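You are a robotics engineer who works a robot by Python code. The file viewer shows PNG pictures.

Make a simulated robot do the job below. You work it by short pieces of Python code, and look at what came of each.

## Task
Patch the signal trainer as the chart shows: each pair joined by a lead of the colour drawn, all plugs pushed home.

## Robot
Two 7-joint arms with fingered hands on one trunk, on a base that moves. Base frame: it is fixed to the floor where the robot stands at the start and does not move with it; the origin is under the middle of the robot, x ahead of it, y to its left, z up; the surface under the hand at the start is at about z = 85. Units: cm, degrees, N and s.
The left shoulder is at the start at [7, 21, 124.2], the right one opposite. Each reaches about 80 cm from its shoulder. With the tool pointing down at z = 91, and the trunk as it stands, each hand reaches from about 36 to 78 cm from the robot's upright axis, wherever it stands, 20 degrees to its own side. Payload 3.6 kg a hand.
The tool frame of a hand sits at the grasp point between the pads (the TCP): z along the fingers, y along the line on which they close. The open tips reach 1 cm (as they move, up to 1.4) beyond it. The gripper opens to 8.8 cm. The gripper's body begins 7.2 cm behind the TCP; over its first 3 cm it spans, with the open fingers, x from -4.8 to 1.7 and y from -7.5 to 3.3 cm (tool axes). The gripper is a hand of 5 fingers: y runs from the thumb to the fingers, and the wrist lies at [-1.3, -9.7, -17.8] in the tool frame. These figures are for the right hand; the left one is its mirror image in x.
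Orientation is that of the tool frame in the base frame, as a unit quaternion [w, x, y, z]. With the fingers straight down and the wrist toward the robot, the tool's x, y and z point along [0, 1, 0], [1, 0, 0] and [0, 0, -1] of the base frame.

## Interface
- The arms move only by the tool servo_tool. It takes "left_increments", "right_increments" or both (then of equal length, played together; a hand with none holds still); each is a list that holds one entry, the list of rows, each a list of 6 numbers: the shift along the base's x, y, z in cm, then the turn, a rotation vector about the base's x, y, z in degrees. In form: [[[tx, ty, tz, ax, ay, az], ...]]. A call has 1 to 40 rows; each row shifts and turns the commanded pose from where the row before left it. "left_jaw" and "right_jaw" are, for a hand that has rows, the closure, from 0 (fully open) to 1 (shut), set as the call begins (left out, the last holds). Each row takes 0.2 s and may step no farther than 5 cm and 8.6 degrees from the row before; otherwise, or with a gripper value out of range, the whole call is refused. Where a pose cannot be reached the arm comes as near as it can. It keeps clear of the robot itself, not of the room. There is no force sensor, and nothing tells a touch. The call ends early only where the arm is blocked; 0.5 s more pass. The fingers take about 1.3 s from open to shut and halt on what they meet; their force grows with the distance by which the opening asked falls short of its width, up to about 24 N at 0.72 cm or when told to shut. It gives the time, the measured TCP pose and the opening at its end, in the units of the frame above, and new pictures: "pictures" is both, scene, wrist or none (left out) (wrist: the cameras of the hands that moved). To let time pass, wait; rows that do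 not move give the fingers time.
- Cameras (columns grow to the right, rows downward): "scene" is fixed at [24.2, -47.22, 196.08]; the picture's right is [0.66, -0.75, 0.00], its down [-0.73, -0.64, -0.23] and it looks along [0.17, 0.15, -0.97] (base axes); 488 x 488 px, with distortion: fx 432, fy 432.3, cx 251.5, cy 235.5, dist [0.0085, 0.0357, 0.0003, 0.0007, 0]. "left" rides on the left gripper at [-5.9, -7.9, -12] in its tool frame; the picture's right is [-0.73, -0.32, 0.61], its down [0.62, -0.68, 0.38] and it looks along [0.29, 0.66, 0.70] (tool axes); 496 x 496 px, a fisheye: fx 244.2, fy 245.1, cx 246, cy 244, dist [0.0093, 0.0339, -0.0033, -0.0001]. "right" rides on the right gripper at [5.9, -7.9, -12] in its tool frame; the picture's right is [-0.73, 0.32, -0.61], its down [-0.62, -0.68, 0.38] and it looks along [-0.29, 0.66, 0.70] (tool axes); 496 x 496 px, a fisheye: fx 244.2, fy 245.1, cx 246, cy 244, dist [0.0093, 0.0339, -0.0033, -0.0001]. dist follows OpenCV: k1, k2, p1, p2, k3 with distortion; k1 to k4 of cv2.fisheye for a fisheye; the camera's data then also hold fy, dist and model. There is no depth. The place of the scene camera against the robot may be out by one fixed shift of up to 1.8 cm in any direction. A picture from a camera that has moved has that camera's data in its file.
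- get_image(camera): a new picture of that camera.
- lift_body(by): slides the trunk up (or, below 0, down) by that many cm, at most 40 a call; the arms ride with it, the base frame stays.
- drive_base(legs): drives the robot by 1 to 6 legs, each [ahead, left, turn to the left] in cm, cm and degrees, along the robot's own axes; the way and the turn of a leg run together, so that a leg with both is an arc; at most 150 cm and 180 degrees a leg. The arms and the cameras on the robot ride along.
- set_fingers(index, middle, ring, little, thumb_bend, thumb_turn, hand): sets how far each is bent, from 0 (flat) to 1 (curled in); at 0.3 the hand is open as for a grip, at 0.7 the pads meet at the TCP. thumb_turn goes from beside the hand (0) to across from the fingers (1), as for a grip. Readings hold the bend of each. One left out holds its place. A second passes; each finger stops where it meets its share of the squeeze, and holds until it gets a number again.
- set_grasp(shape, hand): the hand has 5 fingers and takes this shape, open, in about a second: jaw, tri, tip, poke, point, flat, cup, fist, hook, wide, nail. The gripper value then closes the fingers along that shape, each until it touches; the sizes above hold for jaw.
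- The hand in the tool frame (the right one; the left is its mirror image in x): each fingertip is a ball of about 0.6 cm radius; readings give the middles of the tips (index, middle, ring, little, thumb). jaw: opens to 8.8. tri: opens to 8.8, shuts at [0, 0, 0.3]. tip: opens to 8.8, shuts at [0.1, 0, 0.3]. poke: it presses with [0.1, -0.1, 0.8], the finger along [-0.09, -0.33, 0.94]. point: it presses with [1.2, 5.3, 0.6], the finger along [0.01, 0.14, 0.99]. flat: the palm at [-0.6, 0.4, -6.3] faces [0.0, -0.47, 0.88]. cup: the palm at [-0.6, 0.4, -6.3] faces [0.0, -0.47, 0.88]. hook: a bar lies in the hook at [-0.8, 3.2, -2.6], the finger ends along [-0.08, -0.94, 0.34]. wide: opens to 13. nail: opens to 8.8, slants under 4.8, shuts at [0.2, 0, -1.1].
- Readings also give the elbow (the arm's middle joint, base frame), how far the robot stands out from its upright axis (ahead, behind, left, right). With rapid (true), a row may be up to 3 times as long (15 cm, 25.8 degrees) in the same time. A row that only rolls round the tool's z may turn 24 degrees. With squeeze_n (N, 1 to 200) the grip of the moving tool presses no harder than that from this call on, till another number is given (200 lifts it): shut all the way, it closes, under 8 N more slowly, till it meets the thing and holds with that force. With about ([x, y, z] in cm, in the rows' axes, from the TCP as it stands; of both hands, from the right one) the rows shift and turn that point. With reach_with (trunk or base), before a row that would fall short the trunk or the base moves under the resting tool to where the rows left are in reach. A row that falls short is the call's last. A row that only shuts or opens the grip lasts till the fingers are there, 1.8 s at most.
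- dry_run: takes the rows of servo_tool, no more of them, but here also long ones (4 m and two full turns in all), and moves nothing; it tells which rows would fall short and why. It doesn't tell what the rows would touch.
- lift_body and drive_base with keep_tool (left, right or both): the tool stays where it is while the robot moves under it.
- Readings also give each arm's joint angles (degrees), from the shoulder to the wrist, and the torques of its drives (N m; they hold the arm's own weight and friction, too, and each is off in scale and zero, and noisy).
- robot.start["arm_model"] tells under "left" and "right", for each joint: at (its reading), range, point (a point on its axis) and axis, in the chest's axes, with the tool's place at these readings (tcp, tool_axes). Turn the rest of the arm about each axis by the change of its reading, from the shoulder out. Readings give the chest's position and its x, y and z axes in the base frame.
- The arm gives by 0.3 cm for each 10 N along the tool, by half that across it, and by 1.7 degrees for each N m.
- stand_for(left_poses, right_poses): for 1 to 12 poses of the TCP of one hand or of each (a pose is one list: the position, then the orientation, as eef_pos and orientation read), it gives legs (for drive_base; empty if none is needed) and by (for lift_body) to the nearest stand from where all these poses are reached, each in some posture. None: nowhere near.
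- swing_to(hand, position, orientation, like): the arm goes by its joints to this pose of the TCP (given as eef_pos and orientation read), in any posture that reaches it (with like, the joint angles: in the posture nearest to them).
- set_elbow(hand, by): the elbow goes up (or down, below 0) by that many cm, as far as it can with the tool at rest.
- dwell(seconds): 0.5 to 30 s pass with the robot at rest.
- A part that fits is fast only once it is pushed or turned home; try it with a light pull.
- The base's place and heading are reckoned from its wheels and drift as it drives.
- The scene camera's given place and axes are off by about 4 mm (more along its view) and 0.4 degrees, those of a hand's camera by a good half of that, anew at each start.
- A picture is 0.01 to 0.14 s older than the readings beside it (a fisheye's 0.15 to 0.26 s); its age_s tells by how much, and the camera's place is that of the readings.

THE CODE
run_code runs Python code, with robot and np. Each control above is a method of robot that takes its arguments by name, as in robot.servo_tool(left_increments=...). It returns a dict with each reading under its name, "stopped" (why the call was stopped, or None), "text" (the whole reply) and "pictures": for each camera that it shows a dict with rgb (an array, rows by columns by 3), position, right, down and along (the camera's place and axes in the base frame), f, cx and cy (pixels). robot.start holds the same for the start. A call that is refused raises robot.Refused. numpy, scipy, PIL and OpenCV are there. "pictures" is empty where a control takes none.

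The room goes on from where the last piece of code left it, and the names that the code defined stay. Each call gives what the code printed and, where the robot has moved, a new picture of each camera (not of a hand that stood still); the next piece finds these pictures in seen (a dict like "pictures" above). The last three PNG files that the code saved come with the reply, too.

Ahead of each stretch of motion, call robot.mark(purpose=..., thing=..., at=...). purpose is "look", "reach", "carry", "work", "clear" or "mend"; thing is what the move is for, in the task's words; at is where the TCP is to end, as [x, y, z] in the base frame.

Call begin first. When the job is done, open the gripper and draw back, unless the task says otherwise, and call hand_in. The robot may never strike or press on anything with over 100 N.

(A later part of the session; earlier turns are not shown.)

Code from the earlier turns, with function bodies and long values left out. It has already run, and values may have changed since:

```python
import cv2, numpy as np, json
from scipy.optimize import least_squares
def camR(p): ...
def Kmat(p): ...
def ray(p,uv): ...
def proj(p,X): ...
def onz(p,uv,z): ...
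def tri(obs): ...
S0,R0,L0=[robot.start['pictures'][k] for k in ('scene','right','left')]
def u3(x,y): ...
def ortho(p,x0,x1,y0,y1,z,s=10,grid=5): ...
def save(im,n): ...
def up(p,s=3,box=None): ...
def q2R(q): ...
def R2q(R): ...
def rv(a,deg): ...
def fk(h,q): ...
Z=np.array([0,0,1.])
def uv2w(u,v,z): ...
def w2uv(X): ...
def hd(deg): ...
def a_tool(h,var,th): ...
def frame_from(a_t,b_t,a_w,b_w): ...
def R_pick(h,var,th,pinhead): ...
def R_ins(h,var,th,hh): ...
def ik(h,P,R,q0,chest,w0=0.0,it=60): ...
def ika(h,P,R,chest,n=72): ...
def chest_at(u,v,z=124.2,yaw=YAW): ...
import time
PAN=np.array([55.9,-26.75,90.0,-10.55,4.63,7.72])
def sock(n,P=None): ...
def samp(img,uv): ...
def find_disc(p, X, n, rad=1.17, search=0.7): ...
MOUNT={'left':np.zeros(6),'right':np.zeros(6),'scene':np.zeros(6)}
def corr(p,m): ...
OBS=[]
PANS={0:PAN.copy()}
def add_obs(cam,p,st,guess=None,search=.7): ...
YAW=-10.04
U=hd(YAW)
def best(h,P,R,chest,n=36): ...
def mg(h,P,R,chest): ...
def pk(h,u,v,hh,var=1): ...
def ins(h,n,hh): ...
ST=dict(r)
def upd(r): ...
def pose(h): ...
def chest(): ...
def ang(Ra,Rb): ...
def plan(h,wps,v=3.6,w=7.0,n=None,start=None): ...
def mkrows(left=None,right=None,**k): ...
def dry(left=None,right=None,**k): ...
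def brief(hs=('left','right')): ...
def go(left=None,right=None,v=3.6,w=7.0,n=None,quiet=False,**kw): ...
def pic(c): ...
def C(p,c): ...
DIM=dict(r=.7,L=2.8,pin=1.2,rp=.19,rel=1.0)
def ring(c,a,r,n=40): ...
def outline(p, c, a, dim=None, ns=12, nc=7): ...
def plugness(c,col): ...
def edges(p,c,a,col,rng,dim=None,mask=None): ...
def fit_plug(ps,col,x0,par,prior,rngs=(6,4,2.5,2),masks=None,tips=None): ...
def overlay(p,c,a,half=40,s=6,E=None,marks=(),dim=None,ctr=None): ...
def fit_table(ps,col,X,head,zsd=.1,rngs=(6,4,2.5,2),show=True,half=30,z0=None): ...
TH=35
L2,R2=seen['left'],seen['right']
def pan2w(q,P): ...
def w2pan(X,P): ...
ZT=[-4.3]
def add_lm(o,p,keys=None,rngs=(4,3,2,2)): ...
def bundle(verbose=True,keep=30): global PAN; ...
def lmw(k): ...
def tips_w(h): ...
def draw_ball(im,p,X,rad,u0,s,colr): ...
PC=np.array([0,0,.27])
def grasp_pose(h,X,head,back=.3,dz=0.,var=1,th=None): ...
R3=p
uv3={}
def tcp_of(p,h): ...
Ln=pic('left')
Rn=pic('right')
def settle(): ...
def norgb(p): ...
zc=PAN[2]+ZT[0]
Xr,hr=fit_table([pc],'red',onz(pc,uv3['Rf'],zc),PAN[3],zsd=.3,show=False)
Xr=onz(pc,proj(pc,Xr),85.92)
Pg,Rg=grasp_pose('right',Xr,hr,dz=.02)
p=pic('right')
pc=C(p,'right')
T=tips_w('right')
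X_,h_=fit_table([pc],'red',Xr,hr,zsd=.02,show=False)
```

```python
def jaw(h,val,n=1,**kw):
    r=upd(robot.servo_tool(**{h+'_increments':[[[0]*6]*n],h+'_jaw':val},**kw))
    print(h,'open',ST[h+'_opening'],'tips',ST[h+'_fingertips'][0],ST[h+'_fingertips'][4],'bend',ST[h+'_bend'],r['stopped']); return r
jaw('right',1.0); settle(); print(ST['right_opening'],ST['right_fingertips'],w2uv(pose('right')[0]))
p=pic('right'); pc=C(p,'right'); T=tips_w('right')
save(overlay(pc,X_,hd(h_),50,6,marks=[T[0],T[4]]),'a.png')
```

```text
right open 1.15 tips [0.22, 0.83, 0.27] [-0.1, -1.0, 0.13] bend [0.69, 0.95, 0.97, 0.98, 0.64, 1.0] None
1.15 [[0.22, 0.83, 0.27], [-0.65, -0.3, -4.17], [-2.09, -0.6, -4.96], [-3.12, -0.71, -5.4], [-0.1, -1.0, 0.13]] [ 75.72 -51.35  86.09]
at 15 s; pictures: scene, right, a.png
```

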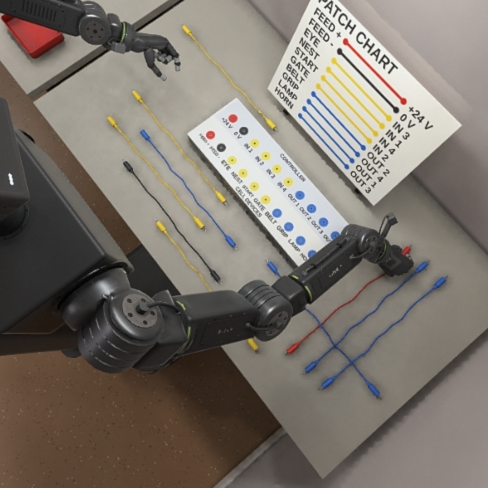

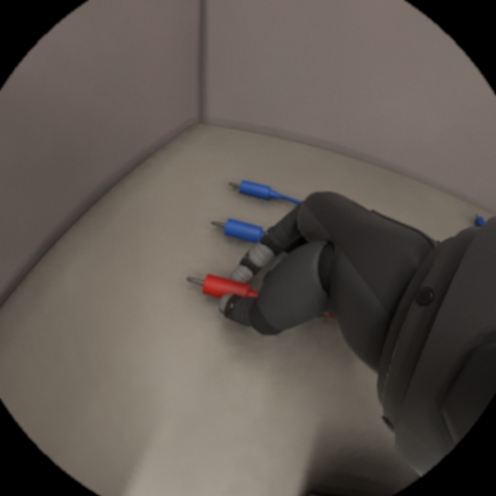

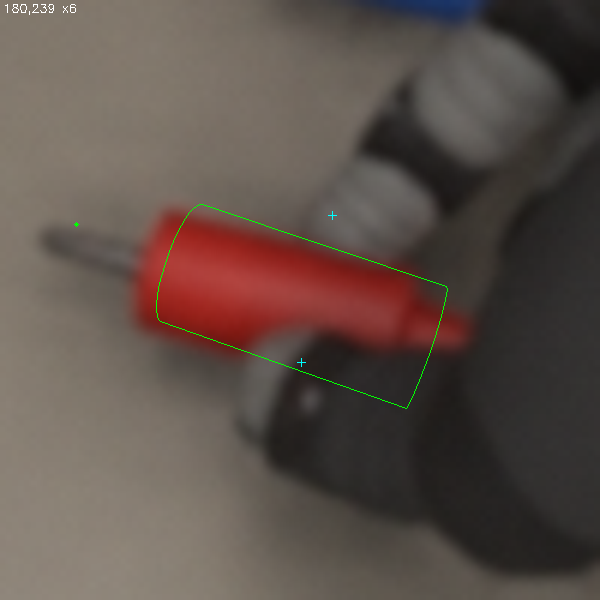

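```python
print(ang(pose('right')[1],Rg),ST['right_joint angles'],ST['right_joint torques'])
robot.mark(purpose='carry',thing='red lead',at=[float(x) for x in sock('+24V')+[0,0,1.7]])
P,R=pose('right')
r=go(right=[(P+uv2w(-1,0,5),Rg)],v=1.8); settle(); print(ST['right_opening'],ST['right_fingertips'],ST['right_joint torques'])
p=pic('right'); pc=C(p,'right'); T=tips_w('right'); P,R=pose('right')
save(overlay(pc,P+R@PC+.3*R@a_tool('right',1,TH),R@a_tool('right',1,TH),50,6,marks=[T[0],T[4]]),'a.png')
for k in ('B4f','B3f'): print(k,proj(pc,lmw(k)))
```

```text
0.41564437502894164 [34.9, 21.1, -22.1, 45.2, -18.6, -52.7, 125.1] [12.9, 3.68, 1.8, 4.12, -0.4, 0.11, -0.02]
right rows 5 err [ 0.03  0.02 -0.17] 0.4 open 0.89 q [30.1, 25.1, -19.3, 62.8, -14.2, -63.7, 118.1]
0.89 [[0.14, 0.84, 0.32], [-0.75, -0.28, -4.94], [-2.1, -0.47, -5.43], [-3.04, -0.54, -5.83], [0.04, -0.98, 0.1]] [11.75, 4.94, 2.79, 4.36, -0.42, 0.15, -0.05]
B4f [245.23 222.84]
B3f [233.21 262.96]
at 16 s; pictures: scene, right, a.png
```

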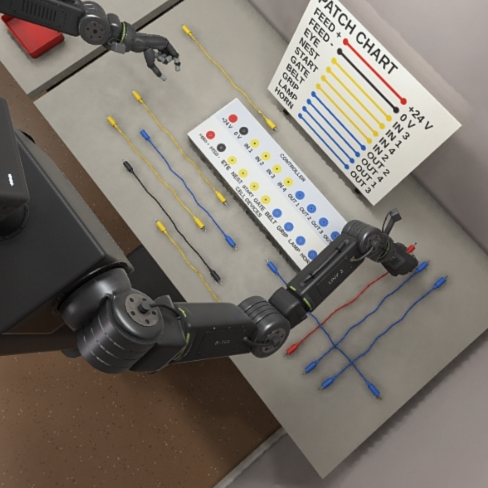

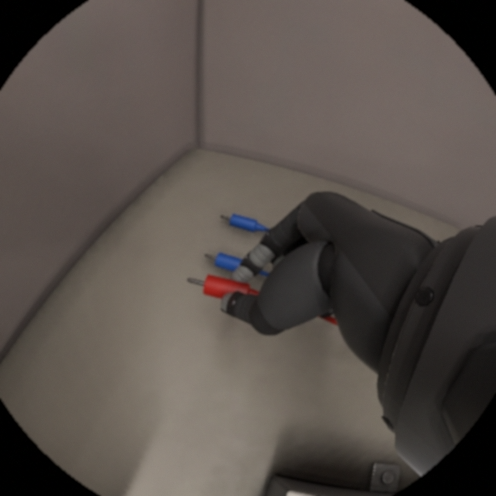

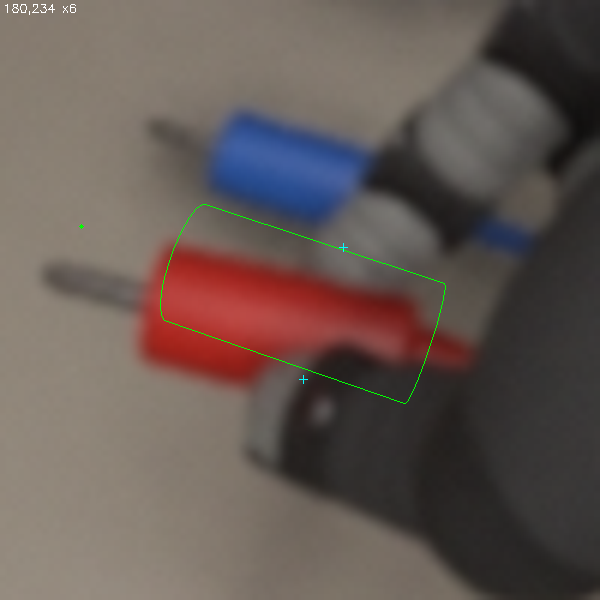

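```python
def outline(p,c,a,dim=None,ns=12,nc=8):
    d=dim or DIM; r,L=d['r'],d['L']; vw=p['position']-c; e=vw-a*(vw@a); D=np.linalg.norm(e); e/=D; b=np.cross(a,e)
    al=r/D; pts=[]; nr=[]; tag=[]
    for sg in (1,-1):
        nn=e*al+sg*b*np.sqrt(1-al*al)
        for s in np.linspace(-L/2+.3,L/2-.25,ns): pts.append(c+a*s+r*nn); nr.append(nn); tag.append(0)
    for sg in (1,-1):
        cc=c+sg*a*L/2; face=(p['position']-cc)@a*sg>0
        for t in np.radians(np.r_[np.linspace(-60,-26,nc//2),np.linspace(26,60,nc//2)] if sg==1 else [-68,68]):
            nn=(-e if face else e)*np.cos(t)+b*np.sin(t); pts.append(cc+r*nn); tg=np.cross(a,nn); m=np.cross(tg,vw); m/=np.linalg.norm(m); m*=np.sign(m@a*sg); nr.append(m); tag.append(sg)
    return np.array(pts),np.array(nr),np.array(tag)
def cam_tool(p,h):
    # the hand camera with its place given in the tool frame
    P,R=pose(h); q=C(p,h); q=dict(q); Rc=R.T@camR(q); q['position']=R.T@(q['position']-P); q['right'],q['down'],q['along']=Rc.T; return q
def dirab(a0,x):
    b=np.cross(a0,[0,1,0] if abs(a0[1])<.8 else [1,0,0]); b/=np.linalg.norm(b); e=np.cross(b,a0); a=a0+np.radians(x[0])*b+np.radians(x[1])*e; return a/np.linalg.norm(a)
def thumb_mask(pt,h,rad=.75):
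    T=np.array(ST[h+'_fingertips']); t=T[4]; s=1 if h=='right' else -1
    A=proj(pt,t); B=proj(pt,t+np.array([0,-2.2,-2.5])); rp=rad/np.linalg.norm(t-pt['position'])*pt['f']
    def m(uv,X):
        k=np.clip((uv-A)@(B-A)/((B-A)@(B-A)),0,3); return np.linalg.norm(uv-A-k*(B-A))<rp
    return m
pt=cam_tool(p,'right'); a0=a_tool('right',1,TH); print(pt['position'])
for ysd in (.05,3):
    x0=np.r_[PC+.6*a0+[0,-.07,0],0,0]; par=lambda x:(x[:3],dirab(a0,x[3:]),DIM)
    x,info=fit_plug([pt],'red',x0,par,lambda x:np.r_[(x-x0)[[0,2,3,4]]/[1,1,10,10],(x[1]-.6*par(x)[1][1]+.07)/ysd],rngs=(8,5,3,2),masks=[thumb_mask(pt,'right')],tips=[np.array([188.0,279.3])])
    c,a,_=par(x); print(c,a,x[3:],info['n'],info['rms'],info['sd'],'rel. to pinch: along',(c-PC)@a,'perp',(c-PC)-a*((c-PC)@a))
save(overlay(pt,c,a,40,7,info['E'][0]),'a.png')
```

```text
[  5.7   -8.26 -12.21]
[ 0.19 -0.21  0.89] [ 0.86 -0.16  0.49] [-5.35 -9.5 ] 25 0.23 [0.02 0.05 0.08 1.55 1.02] rel. to pinch: along 0.5060007591459863 perp [-0.24 -0.13  0.38]
[ 0.23 -0.29  0.76] [ 0.85 -0.15  0.5 ] [-4.84 -9.01] 25 0.21 [0.03 0.06 0.1  1.57 1.05] rel. to pinch: along 0.48550815230657907 perp [-0.19 -0.21  0.25]
at 16 s; pictures: a.png
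```

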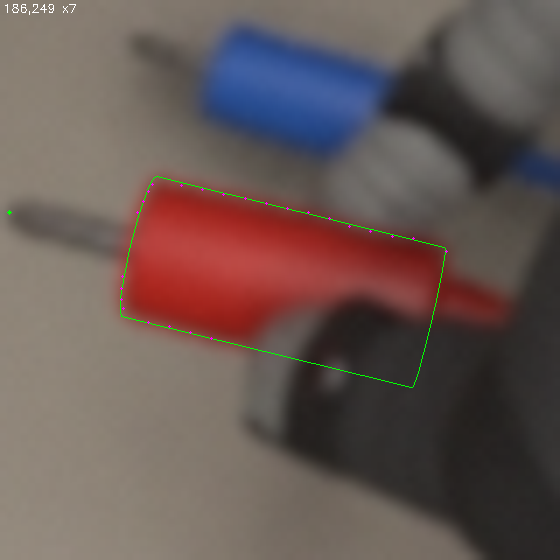

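```python
def R_gen(h,head,pitch,var=1,th=None):
    # pin heading (table degrees) and how far the pin dips; at pitch 90 the fingers point along head+180
    hv=hd(head+YAW); c,s=np.cos(np.radians(pitch)),np.sin(np.radians(pitch))
    return frame_from(a_tool(h,var,th or TH),[0,0,1],c*hv-s*Z,-s*hv-c*Z)
def W(u,v,z): return uv2w(u,v,z)
path1=[(W(68,-50,106),R_gen('right',45,15)),(W(61,-48,120),R_gen('right',110,45)),(W(60,-46,129),R_gen('right',165,70))]
path2=[(W(61,-33,129),R_gen('right',180,80)),(W(62,-18,119),R_gen('right',190,90)),(W(63.6,4.9,96),R_gen('right',195,90))]
for P,R in path1+path2: print(best('right',P,R,chest()))
dry(right=path1+path2,v=4.5,w=8.3);
```

```text
[  86.03   72.82 -102.21   98.72   47.48  -50.39   97.26   30.61 -100.     19.1   -62.58  130.37]
[ 131.99   82.15 -124.69  109.74   83.66  -58.98    6.18   22.02  -90.     13.2   -63.17  135.  ]
[ 148.47   85.79 -128.15  106.61  113.88  -61.1   -67.46   18.85  -80.     11.09  -63.17  134.79]
[ 136.     76.92 -120.37  118.63  113.32  -43.15  -68.51   25.37  -90.     14.91  -62.7   137.57]
[ 119.     55.37 -126.98  126.45   43.39  -13.88   -9.79   17.55 -110.     25.88  -59.13  139.63]
[ 53.36  14.51 -87.9   85.47  16.93 -23.26 -24.2   37.51 -70.    35.68 -41.5  113.7 ]
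every row is in reach
right fingertips at the last pose, as now bent (base frame): [[63.5, -5.3, 95.8], [59.9, -6.7, 99.4], [60.2, -6.9, 100.9], [60.4, -6.9, 101.9], [63.6, -7.2, 96.0]]
at 16 s; pictures: scene
```

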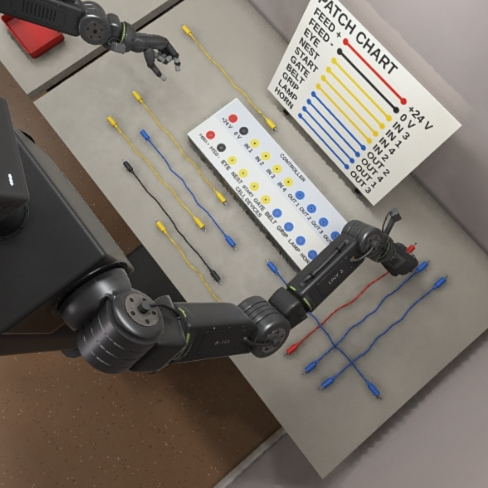

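```python
r=go(right=path1,v=4,w=8); settle(); print(ST['right_opening'],ST['right_fingertips']); brief(['right'])
ps=pic('scene'); save(up(ps,3,(200,170,470,440)),'a.png')
```

```text
right rows 24 err [-0.    0.29  0.12] 0.55 open 0.88 q [47.6, 79.9, -18.5, 107.3, 103.4, -72.3, -61.6]
0.88 [[0.11, 0.8, 0.36], [-0.71, -0.18, -4.95], [-2.1, -0.47, -5.43], [-3.04, -0.54, -5.83], [0.12, -0.93, 0.22]]
right uvz [ 59.95 -45.72 129.12] open 0.88 q [47.6, 79.9, -18.5, 107.3, 103.4, -72.3, -61.6] elbow [ 24.06 -60.14 129.85]
at 25 s; pictures: scene, right, a.png
```

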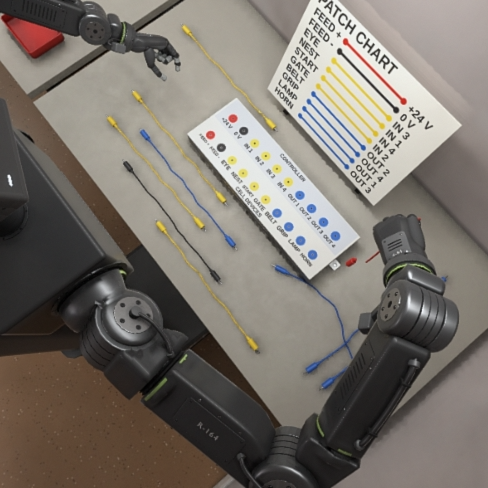

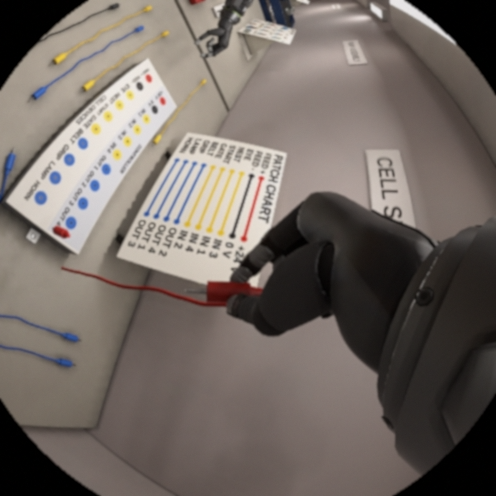

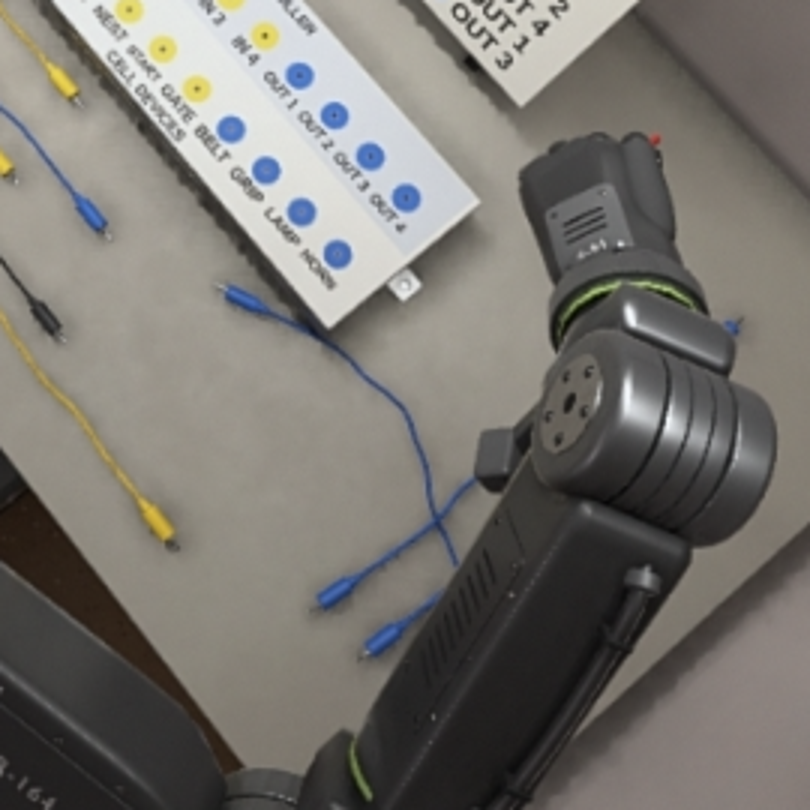

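```python
ims=[]
for i in range(4):
    upd(robot.dwell(seconds=.7)); p=pic('right'); ims.append(up(p,2,(0,170,280,340))); print(ST['time_s'],ST['right_opening'])
save(np.vstack([np.hstack(ims[:2]),np.hstack(ims[2:])]),'a.png')
```

```text
28.6 0.02
30.2 0.02
31.8 0.02
33.4 0.02
at 33 s; pictures: scene, right, a.png
```

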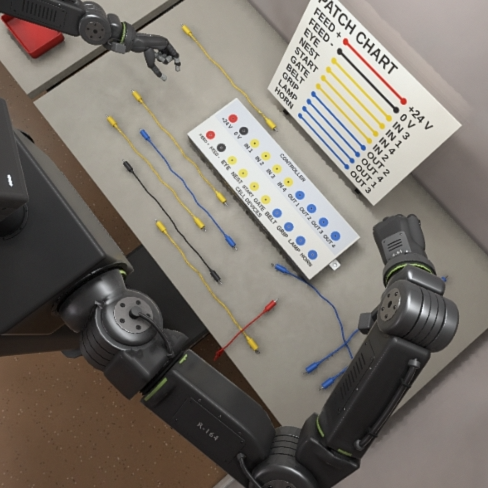

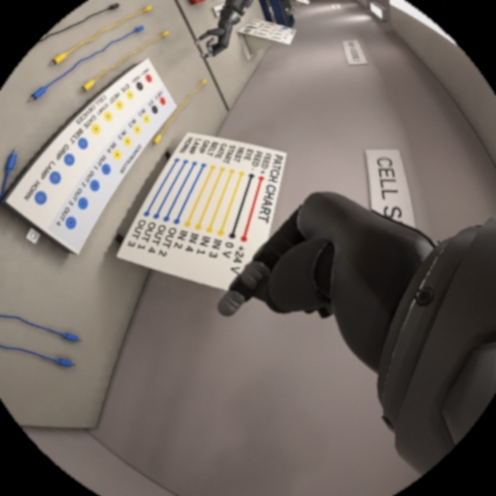

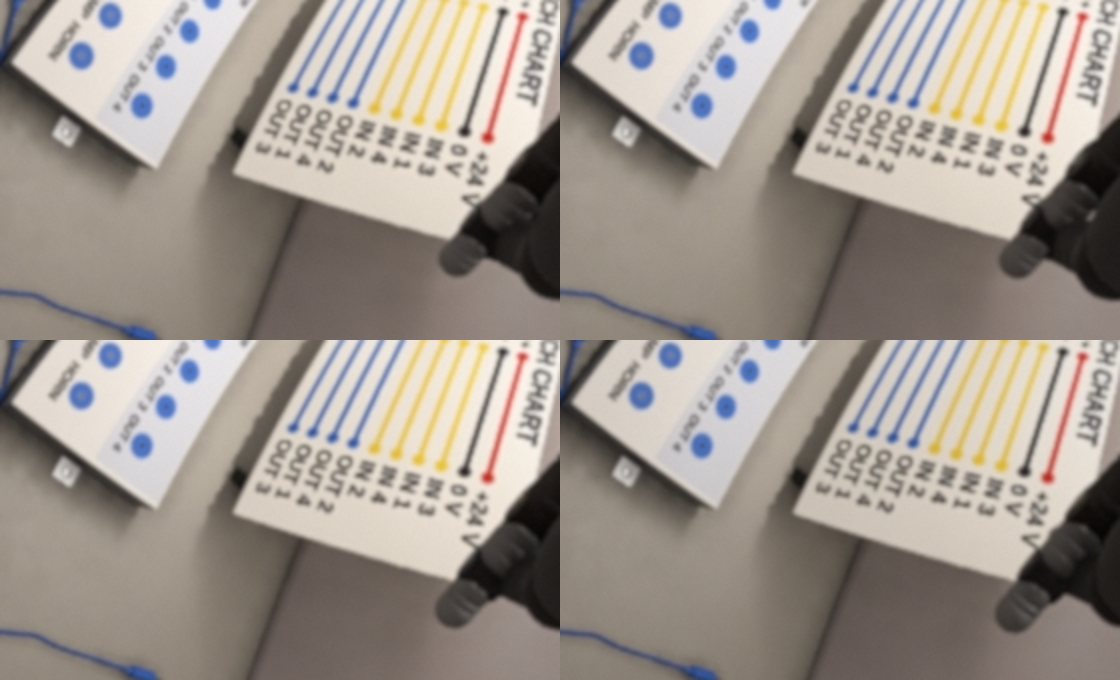

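```python
robot.mark(purpose='mend',thing='red lead',at=[float(x) for x in W(41,-38,86)])
r=upd(robot.set_grasp(shape='nail',hand='right')); settle(); print(ST['right_opening'],ST['right_fingertips'],ST['right_bend'])
ps=pic('scene'); Sc=C(ps,'scene')
save(up(ps,6,(190,250,330,390)),'a.png')
def s2w(uv,z):
    # scene pixel -> present base frame
    X=onz(corr(S0,MOUNT['scene']+OBS[2]['e']),uv,z); return pan2w(w2pan(X,PANS[0]),PAN)
print(w2uv(s2w([(271,304),(218,357)],85.8)))
```

```text
7.73 [[0.02, 4.65, 0.37], [-0.76, -0.33, -4.06], [-2.09, -0.6, -4.88], [-2.93, -0.67, -5.29], [-0.12, -4.56, 0.3]] [0.33, 0.93, 0.96, 0.98, 0.34, 0.99]
[[ 40.61 -39.92  85.8 ]
 [ 22.28 -41.73  85.8 ]]
at 35 s; pictures: scene, right, a.png
```

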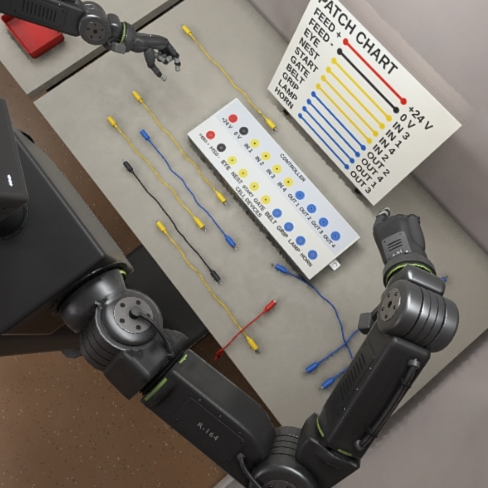

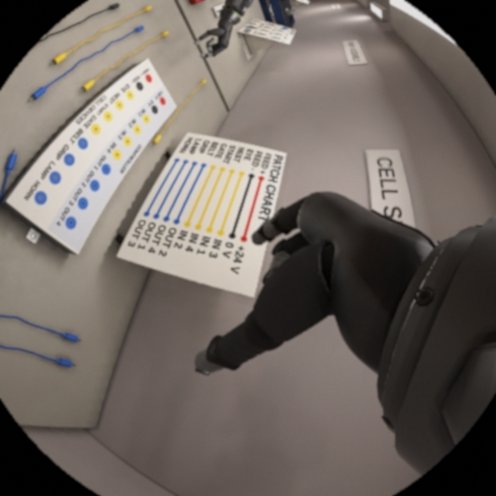

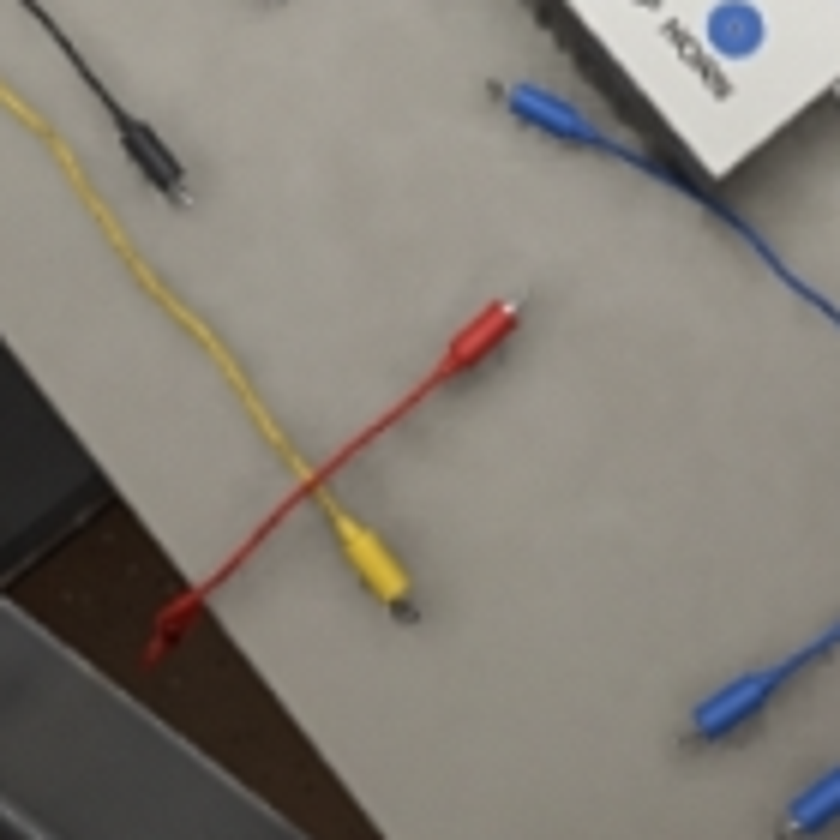

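```python
Xr=W(40.6,-39.9,85.75); hr=YAW+3
for th in (35,30):
  for dz in (0,9):
    Pg,Rg=grasp_pose('right',Xr,hr,dz=dz,th=th); print(th,dz,best('right',Pg,Rg,chest()))
Pg,Rg=grasp_pose('right',Xr,hr,dz=9)
pathm=[(W(52,-43,113),R_gen('right',85,35)),(Pg,Rg)]
dry(right=pathm+[(Pg-[0,0,9],Rg)],v=4.5,w=8.3);
```

```text
35 0 [-40.51   5.68  -1.76 122.48 -43.25 -57.78 120.89  21.52 -10.    -5.66 -32.49 106.86]
35 9 [-42.01  15.44  -4.51 140.92 -36.35 -75.95 116.78   3.08 -20.    -6.58 -37.4  108.  ]
30 0 [-38.34  -2.28   2.88 123.53 -40.29 -58.26 107.1   20.47   0.    -4.09 -28.69 106.11]
30 9 [-39.14   6.92  -0.96 141.5  -34.71 -77.52 103.57   2.5  -10.    -5.14 -33.29 106.5 ]
right hand would fall short: row 14, 15, 16, 17, 18, 19, 20, 21 (row 14: joint 4 at its end (1 is at the shoulder); short by 1.3 cm and 6.0 degrees; another posture of the arm reaches the last pose; with reach_with the robot looks for a place from which the rows are in reach)
right fingertips at the last pose, as now bent (base frame): [[32.1, -51.4, 85.8], [29.7, -45.8, 88.8], [28.3, -45.3, 88.5], [27.3, -45.1, 88.5], [33.2, -41.5, 85.8]]
at 35 s; pictures: scene
```

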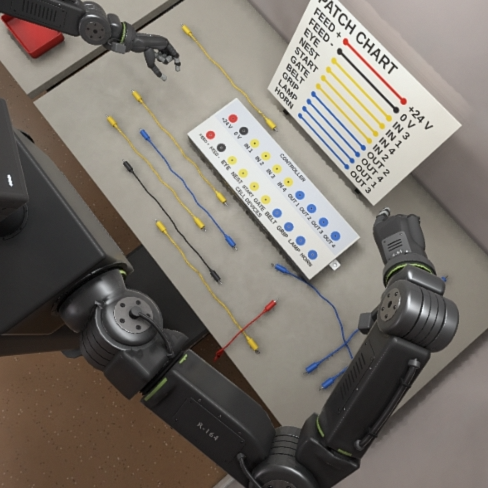

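```python
Pg,Rg=grasp_pose('right',Xr,hr)
Ph=Pg+4.5*Z+4.5*Rg[:,1]+1*U
pathm=[(W(57,-47,108),R_gen('right',70,28)),(Ph,Rg)]
dry(right=pathm+[(Pg+2.2*Z,Rg),(Pg,Rg)],v=4.5,w=8.3);
```

```text
every row is in reach
right fingertips at the last pose, as now bent (base frame): [[32.0, -51.4, 85.8], [29.7, -45.8, 88.7], [28.3, -45.3, 88.5], [27.2, -45.1, 88.5], [33.2, -41.5, 85.8]]
at 35 s; pictures: scene
```

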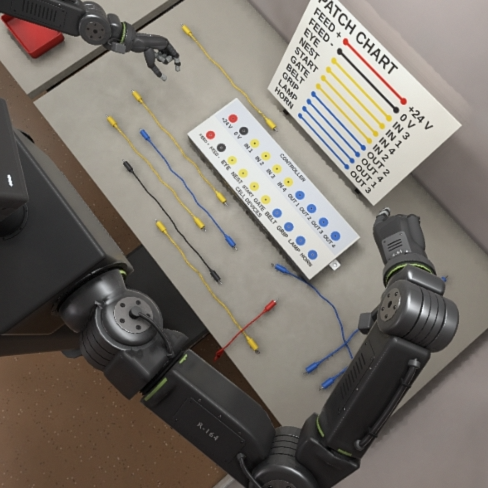

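```python
robot.mark(purpose='mend',thing='red lead',at=[float(x) for x in Pg])
r=go(right=pathm,v=4,w=8,right_jaw=.68,squeeze_n=6); settle(); print(ST['right_opening'],ST['right_fingertips'],ST['right_bend']); brief(['right'])
p=pic('right'); pc=C(p,'right'); T=tips_w('right')
save(overlay(pc,Xr,hd(hr),85,5,marks=[T[0],T[4]],ctr=T[4]),'a.png')
```

```text
right rows 24 err [-0.23 -0.24 -0.11] 0.55 open 2.93 q [-37.8, 46.2, -14.2, 130.6, -25.5, -80.7, 146.1]
2.93 [[0.16, 1.99, -1.13], [-0.7, -0.28, -3.84], [-2.14, -0.56, -4.58], [-3.05, -0.65, -5.01], [0.0, -2.1, -1.21]] [0.67, 0.93, 0.95, 0.96, 0.5, 1.0]
right uvz [ 41.19 -44.69  90.36] open 2.93 q [-37.8, 46.2, -14.2, 130.6, -25.5, -80.7, 146.1] elbow [  6.75 -51.77 112.95]
at 41 s; pictures: scene, right, a.png
```

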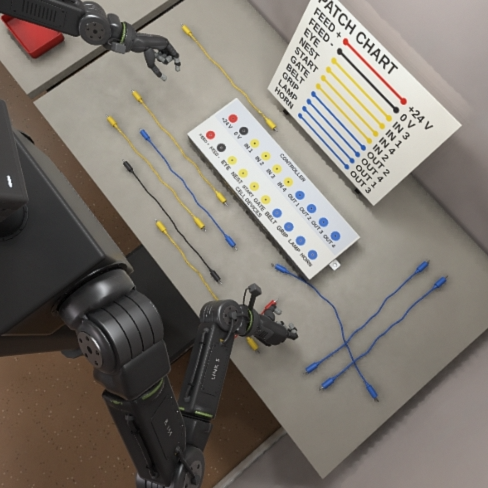

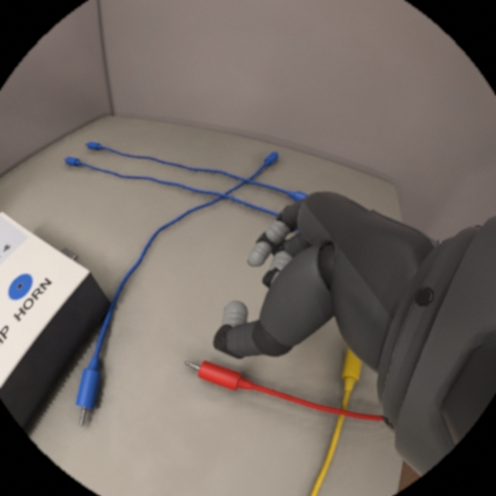

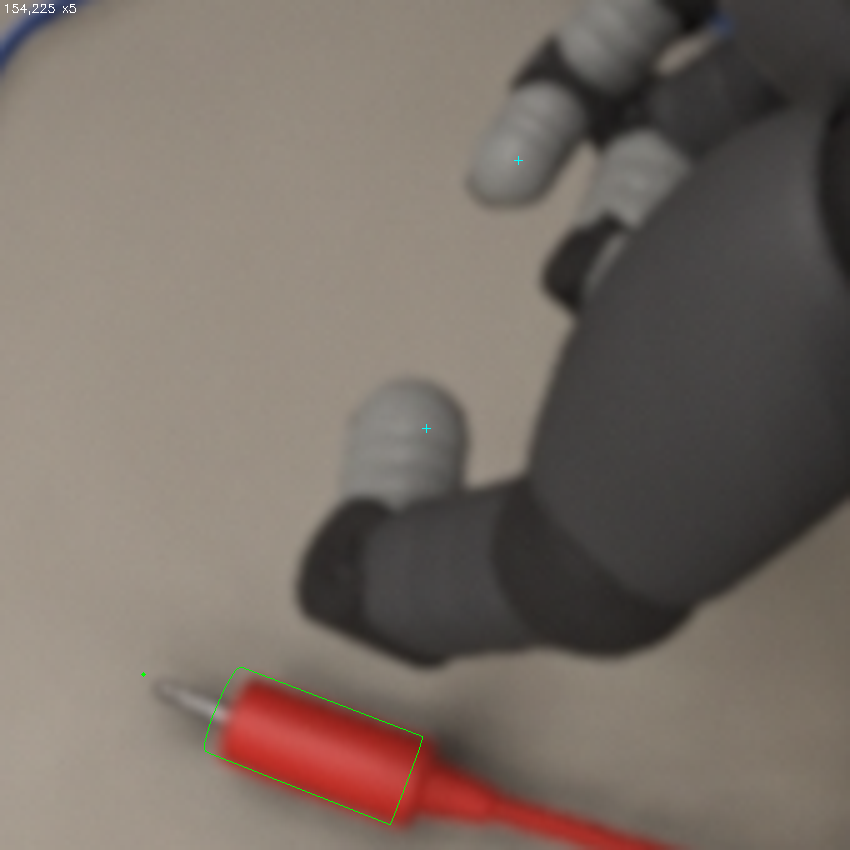

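```python
X_,h_=fit_table([pc],'red',Xr,hr,zsd=.3,show=False)
Xr=onz(pc,proj(pc,X_),85.75); hr=h_; print(w2uv(Xr))
upd(robot.set_grasp(shape='tip',hand='right'))
Pg,Rg=grasp_pose('right',Xr,hr,back=.1)
r=go(right=[(Pg+2.8*Z+.6*Rg[:,1],Rg),(Pg+.7*Z,Rg)],v=1.8,right_jaw=.7,squeeze_n=6); settle(); print(ST['right_opening'],ST['right_fingertips'],ST['right_joint torques'])
p=pic('right'); pc=C(p,'right'); T=tips_w('right'); print(w2uv(T[[0,4]]))
X_,h_=fit_table([pc],'red',Xr,hr,zsd=.5,show=False)
save(overlay(pc,X_,hd(h_),50,6,marks=[T[0],T[4]]),'a.png')
```

```text
plug uvz [ 40.39 -39.89  85.66] head(table) 4.2 n 34 rms 0.17 sd [0.01 0.02 0.1  0.5 ]
[ 40.38 -39.88  85.75]
right rows 6 err [ 0.36 -0.08 -0.1 ] 0.27 open 2.75 q [-38.3, 25.4, -13.7, 124.5, -39.6, -71.6, 135.9]
2.75 [[0.03, 2.01, 0.29], [-0.7, -0.28, -3.84], [-2.14, -0.56, -4.58], [-3.18, -0.57, -5.2], [0.06, -1.99, 0.16]] [-0.94, 2.25, 1.31, 4.23, -0.51, 0.13, 0.03]
[[ 40.83 -41.9   86.36]
 [ 40.48 -37.92  86.47]]
plug uvz [ 40.33 -39.84  85.76] head(table) 7.4 n 33 rms 0.4 sd [0.02 0.06 0.1  0.59]
at 44 s; pictures: scene, right, a.png
```

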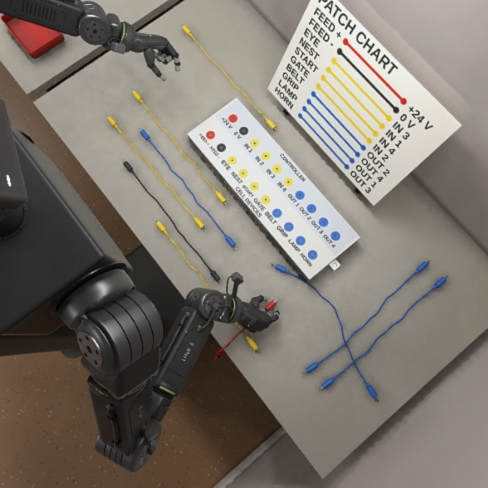

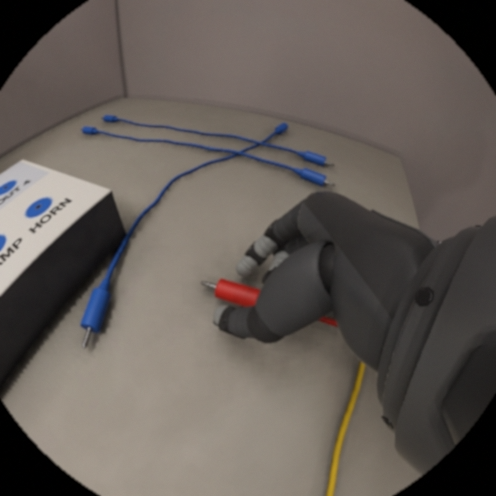

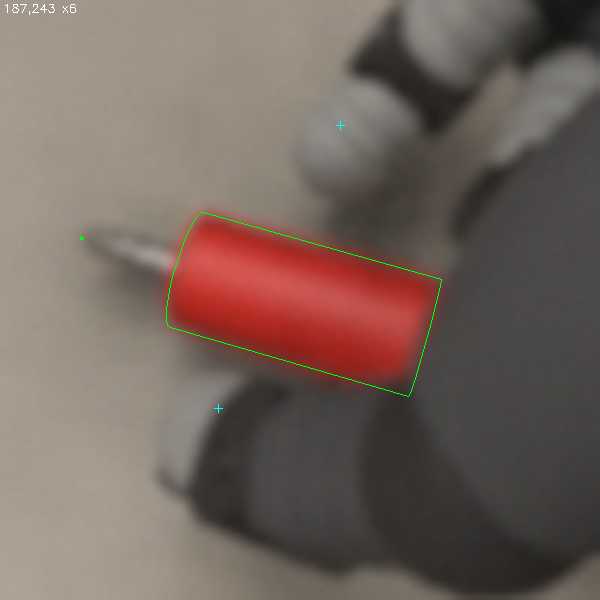

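```python
Xr=onz(pc,proj(pc,X_),85.7); hr=YAW+6
Pg,Rg=grasp_pose('right',Xr,hr,back=.1,dz=-.2); p0=p
r=go(right=[(Pg,Rg)],v=.6); settle(); print(ST['right_opening'],ST['right_fingertips'],ST['right_joint torques'])
p=pic('right'); pc=C(p,'right'); T=tips_w('right'); print(w2uv(T[[0,4]]))
X_,h_=fit_table([pc],'red',Xr,hr,zsd=.5,show=False)
for q in (p0,p):
    qc=C(q,'right'); d=find_disc(qc,sock('HORN'),'HORN',search=1.0); print('HORN',None if d is None else w2uv(d['X']-sock('HORN')))
save(overlay(pc,X_,hd(h_),50,6,marks=[T[0],T[4]]),'a.png')
```

```text
right rows 2 err [-0.21  0.12  0.24] 0.28 open 2.76 q [-40.3, 22.8, -11.5, 123.4, -40.8, -66.9, 134.0]
2.76 [[0.12, 1.86, 0.29], [-0.7, -0.28, -3.84], [-2.14, -0.56, -4.58], [-3.18, -0.57, -5.2], [0.2, -1.95, 0.24]] [-3.03, 1.67, 0.93, 3.24, -0.24, -0.05, -0.09]
[[ 40.31 -41.64  85.8 ]
 [ 39.97 -37.85  85.88]]
plug uvz [ 40.22 -39.81  85.85] head(table) 7.1 n 34 rms 0.43 sd [0.02 0.05 0.09 0.67]
HORN [-0.04  0.26  0.  ]
HORN [-0.13  0.22  0.  ]
at 45 s; pictures: scene, right, a.png
```

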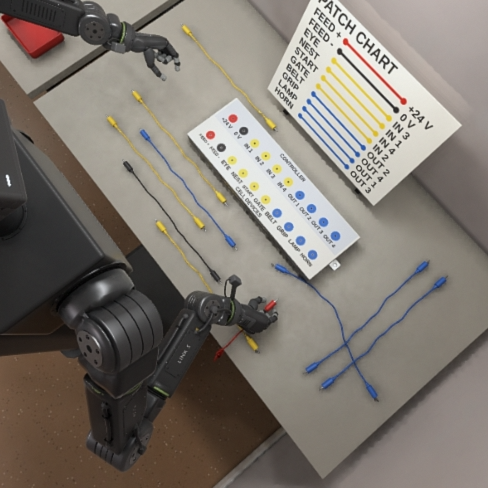

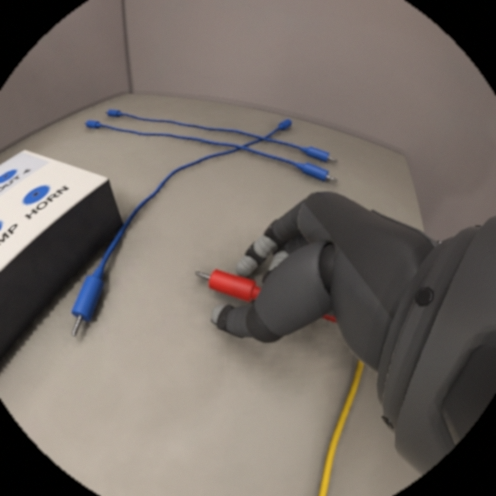

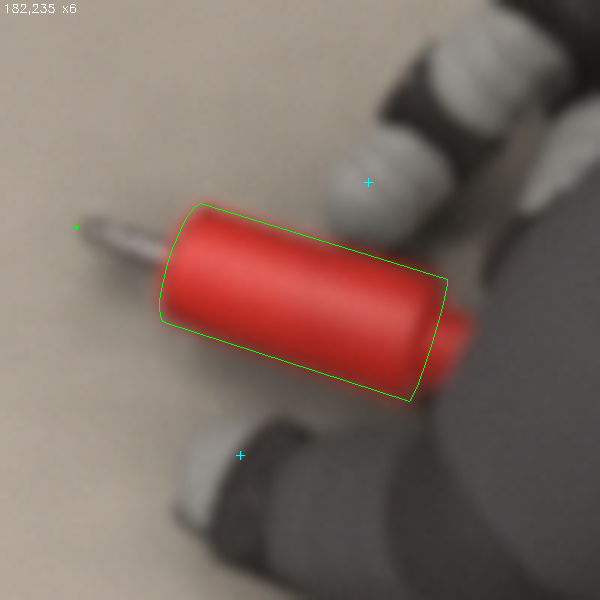

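```python
def tip_px(pt,c,a,dim=None):
    # end of the metal pin, searched along the drawn pin
    d=dim or DIM; A=proj(pt,c+a*(d['L']/2+.45)); B=proj(pt,c+a*(d['L']/2+d['pin'])); return B
def fit_hand(h,p,col,th=None,var=1,ysd=.15,tip=None,x0=None,rngs=(8,5,3,2),show=True):
    pt=cam_tool(p,h); a0=a_tool(h,var,th or TH); T=np.array(ST[h+'_fingertips']); m=(T[0]+T[4])/2
    x0=np.r_[m+.3*a0,0,0] if x0 is None else x0; par=lambda x:(x[:3],dirab(a0,x[3:]),DIM)
    def pr(x):
        c,a,_=par(x); q=c-a*((c-m)@a)-m
        return np.r_[(x-x0)[[0,2,3,4]]/[1,1,8,8],q[1]/ysd]
    x,info=fit_plug([pt],col,x0,par,pr,rngs=rngs,masks=[thumb_mask(pt,h)],tips=None if tip is None else [np.array(tip,float)])
    c,a,_=par(x); s=(c-m)@a; q=c-m-a*s; out=np.array([-a0[2]*np.sign(a0[0]),0,abs(a0[0])])
    print('in hand c',c,'a',a,'dang',x[3:],'n',info['n'],'rms',info['rms'],'| ahead of pinch %.2f, outward %.2f, y %.2f'%(s,q@out,q[1]),'sd',info['sd'])
    im=overlay(pt,c,a,40,6,info['E'][0],marks=[T[0],T[4]],ctr=c+.6*a)
    if show: save(im,'a.png')
    return c,a,x,im
jaw('right',1.0,squeeze_n=6); settle(); print(ST['right_opening'],ST['right_fingertips'],ST['right_joint torques'],ST['time_s'])
p=pic('right'); _=fit_hand('right',p,'red')
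```

```text
right open 1.34 tips [-0.06, 1.41, 0.37] [0.08, -1.26, 0.33] bend [0.61, 0.93, 0.95, 0.96, 0.64, 1.0] None
1.34 [[-0.06, 1.41, 0.37], [-0.7, -0.28, -3.84], [-2.14, -0.56, -4.58], [-3.18, -0.57, -5.2], [0.08, -1.26, 0.33]] [-2.92, 1.7, 0.02, 2.81, 0.16, 0.02, -0.12] 46.1
in hand c [0.41 0.02 0.34] a [0.57 0.17 0.8 ] dang [20.47 10.71] n 28 rms 0.25 | ahead of pinch 0.21, outward -0.31, y -0.09 sd [0.06 0.08 0.12 3.28 2.1 ]
at 46 s; pictures: scene, right, a.png
```

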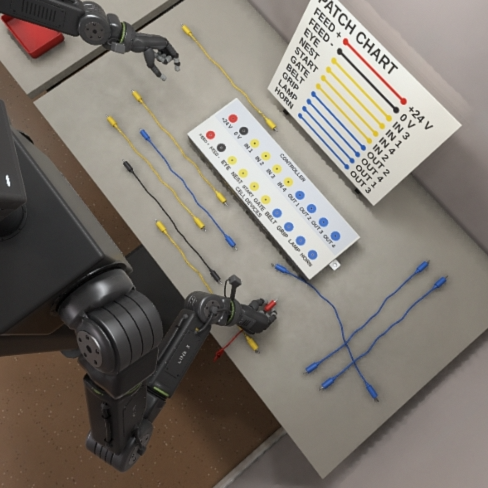

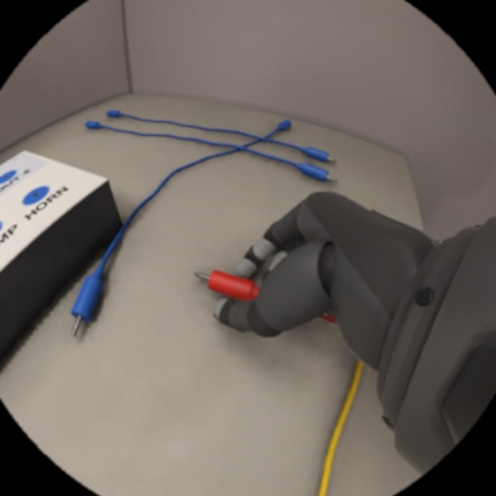

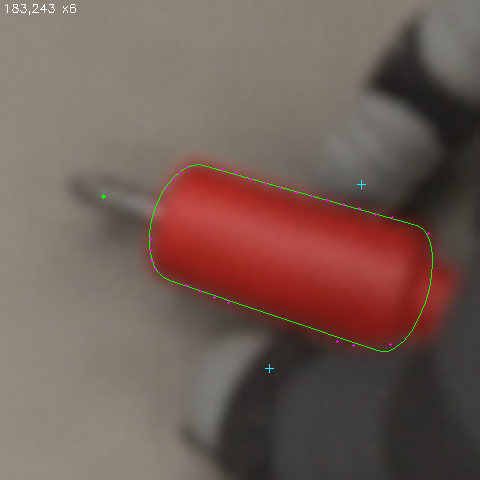

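```python
P,R=pose('right')
r=go(right=[(P+2.6*Z+.5*U,Rg)],v=.8); settle(); print(ST['right_opening'],ST['right_fingertips'],ST['time_s'])
p=pic('right'); _=fit_hand('right',p,'red')
```

```text
right rows 5 err [ 0.02  0.17 -0.13] 0.39 open 0.93 q [-41.3, 20.3, -8.7, 128.4, -39.0, -67.8, 128.3]
0.93 [[0.1, 1.17, 0.27], [-0.64, -0.33, -4.5], [-2.08, -0.48, -5.15], [-3.03, -0.59, -5.64], [0.15, -1.18, 0.28]] 47.5
in hand c [-0.33  0.75  1.67] a [ 0.92 -0.4  -0.03] dang [-42.97 -31.08] n 24 rms 0.74 | ahead of pinch -0.76, outward 0.98, y 0.45 sd [0.07 0.13 0.21 6.41 4.11]
at 48 s; pictures: scene, right, a.png
```

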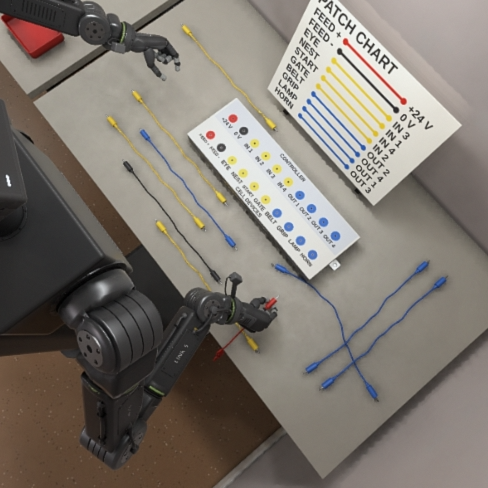

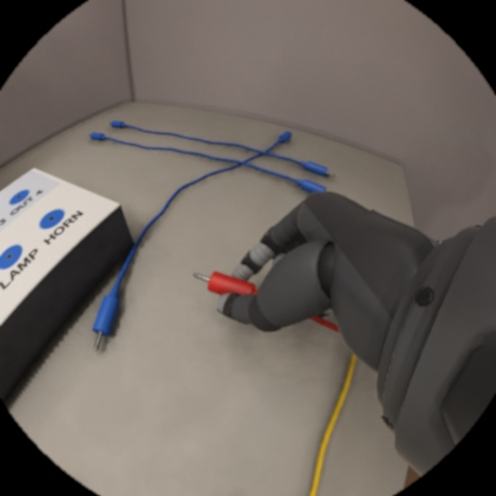

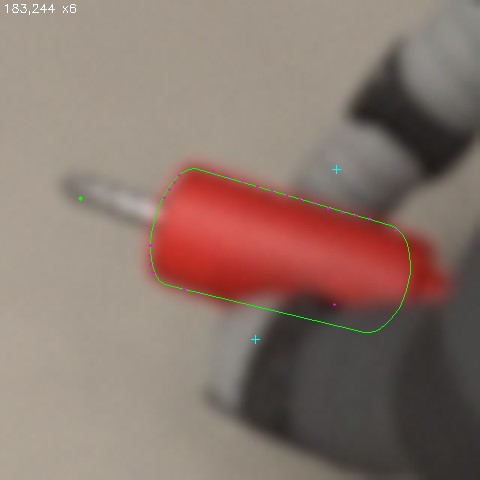

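```python
def find_tip(p,c,a,dim=None):
    d=dim or DIM; A=proj(p,c+a*(d['L']/2)); B=proj(p,c+a*(d['L']/2+d['pin'])); Lp=np.linalg.norm(B-A); t=(B-A)/Lp; n=np.array([-t[1],t[0]])
    w=d['rp']/np.linalg.norm(c-p['position'])*p['f']; best_=None
    g=cv2.GaussianBlur(p['rgb'],(0,0),.5)
    for _ in range(2):
        ss=np.arange(.45*Lp,1.7*Lp,.25); qq=np.arange(-w-5,w+5.01,.25)
        I=samp(g,A+ss[:,None,None]*t+qq[None,:,None]*n); k=6
        f=np.linspace(0,1,len(qq))[None,:,None]; bg=I[:,:k].mean(1,keepdims=True)*(1-f)+I[:,-k:].mean(1,keepdims=True)*f
        D=np.linalg.norm(I-bg,axis=-1); core=D[:,abs(qq)<w+2]; prof=np.sort(core,axis=1)[:,-12:].mean(1)
        ref=np.median(prof[ss<.85*Lp]); j=np.where((prof[:-1]>=.5*ref)&(prof[1:]<.5*ref))[0]
        if not len(j): return None
        j=j[np.argmin(abs(ss[j]-Lp))]; se=ss[j]; sel=(ss>se-.35*Lp)&(ss<se); Dw=np.minimum(D[sel],.6*ref); Dw=np.maximum(Dw-.2*ref,0); q=(Dw*qq).sum()/Dw.sum()
        B=A+se*t+q*n*1.15; t=(B-A)/np.linalg.norm(B-A); n=np.array([-t[1],t[0]])
    return B
def fit_plug(ps,col,x0,par,prior,rngs=(6,4,2.5,2),masks=None,tips=None):
    x=np.array(x0,float); masks=masks or [None]*len(ps)
    for rng in rngs:
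        c,a,dim=par(x); Es=[edges(p,c,a,col,rng,dim,m) for p,m in zip(ps,masks)]
        def res(x):
            c,a,dim=par(x); out=[]; o2=[]
            for k,(p,(E,n)) in enumerate(zip(ps,Es)):
                d=((proj(p,outline(p,c,a,dim)[0])-E)*n).sum(1); out.append(d[~np.isnan(d)]/.4)
                if tips and tips[k] is not None: o2+= [(proj(p,c+a*(dim['L']/2+dim['pin']))-tips[k])/.4]*3
            e=np.concatenate(out); e=np.sign(e)*1.5*np.sqrt(np.log1p((e/1.5)**2))
            return np.concatenate([e]+o2+[prior(x)])
        s=least_squares(res,x); x=s.x
    ne=sum(int((~np.isnan(E[:,0])).sum()) for E,_ in Es); sd=np.sqrt(np.diag(np.linalg.pinv(s.jac.T@s.jac)))
    return x,dict(n=ne,rms=round(float(np.sqrt(np.mean(s.fun[:max(ne,1)]**2))*.4),2),sd=sd,E=[E for E,_ in Es])
def thumb_mask(pt,h,rad=.85):
    s=1 if h=='right' else -1; t=np.array([.05*s,-1.2,.1])
    A=proj(pt,t); B=proj(pt,t+np.array([-.3*s,-1.6,-2.5])); rp=rad/np.linalg.norm(t-pt['position'])*pt['f']
    def m(uv,X):
        k=np.clip((uv-A)@(B-A)/((B-A)@(B-A)),0,3); return np.linalg.norm(uv-A-k*(B-A))<rp*(1+.5*k)
    return m
def fit_hand(h,p,col,th=None,var=1,ysd=.12,tip='auto',x0=None,show=True,asd=6):
    pt=cam_tool(p,h); a0=a_tool(h,var,th or TH); m=PC
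    xp=np.r_[m+.2*a0,0,0]; x0=xp if x0 is None else x0; par=lambda x:(x[:3],dirab(a0,x[3:]),DIM)
    def pr(x,asd=asd):
        c,a,_=par(x); q=c-a*((c-m)@a)-m
        return np.r_[(x-xp)[[0,2,3,4]]/[.6,.6,asd,asd],q[1]/ysd]
    mk=[thumb_mask(pt,h)]
    x,info=fit_plug([pt],col,x0,par,lambda x:pr(x,2),rngs=(8,5,3),masks=mk)
    if isinstance(tip,str): tip=find_tip(pt,*par(x)[:2])
    x,info=fit_plug([pt],col,x,par,pr,rngs=(3,2),masks=mk,tips=None if tip is None else [np.array(tip,float)])
    c,a,_=par(x); s=(c-m)@a; q=c-m-a*s; out=np.array([-a0[2]*np.sign(a0[0]),0,abs(a0[0])])
    print('in hand c',c,'a',a,'dang',x[3:],'n',info['n'],'rms',info['rms'],'| ahead %.2f, outward %.2f, y %.2f'%(s,q@out,q[1]),'sd',info['sd'],'tip',tip)
    im=overlay(pt,c,a,40,6,info['E'][0],marks=[] if tip is None else [pt['position']+10*ray(pt,tip)[0]],ctr=c+.6*a)
    if show: save(im,'a.png')
    return c,a,x,im
f1=fit_hand('right',p,'red')
upd(robot.dwell(seconds=2)); print(ST['right_opening'],ST['right_fingertips'],ST['time_s'])
p=pic('right'); f2=fit_hand('right',p,'red'); save(np.hstack([f1[3],f2[3]]),'a.png')
```

```text
in hand c [0.02 0.04 0.58] a [ 0.86 -0.06  0.5 ] dang [-4.88 -3.45] n 22 rms 0.26 | ahead 0.17, outward 0.26, y 0.05 sd [0.04 0.09 0.15 1.18 0.85] tip [192.4  273.85]
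0.93 [[0.1, 1.17, 0.27], [-0.64, -0.33, -4.5], [-2.08, -0.48, -5.15], [-3.03, -0.59, -5.64], [0.15, -1.18, 0.28]] 50.4
in hand c [0.1  0.07 0.46] a [ 0.88 -0.06  0.48] dang [-6.42 -3.71] n 24 rms 0.25 | ahead 0.17, outward 0.12, y 0.08 sd [0.03 0.06 0.09 1.15 0.76] tip [192.34 273.26]
at 50 s; pictures: scene, a.png
```

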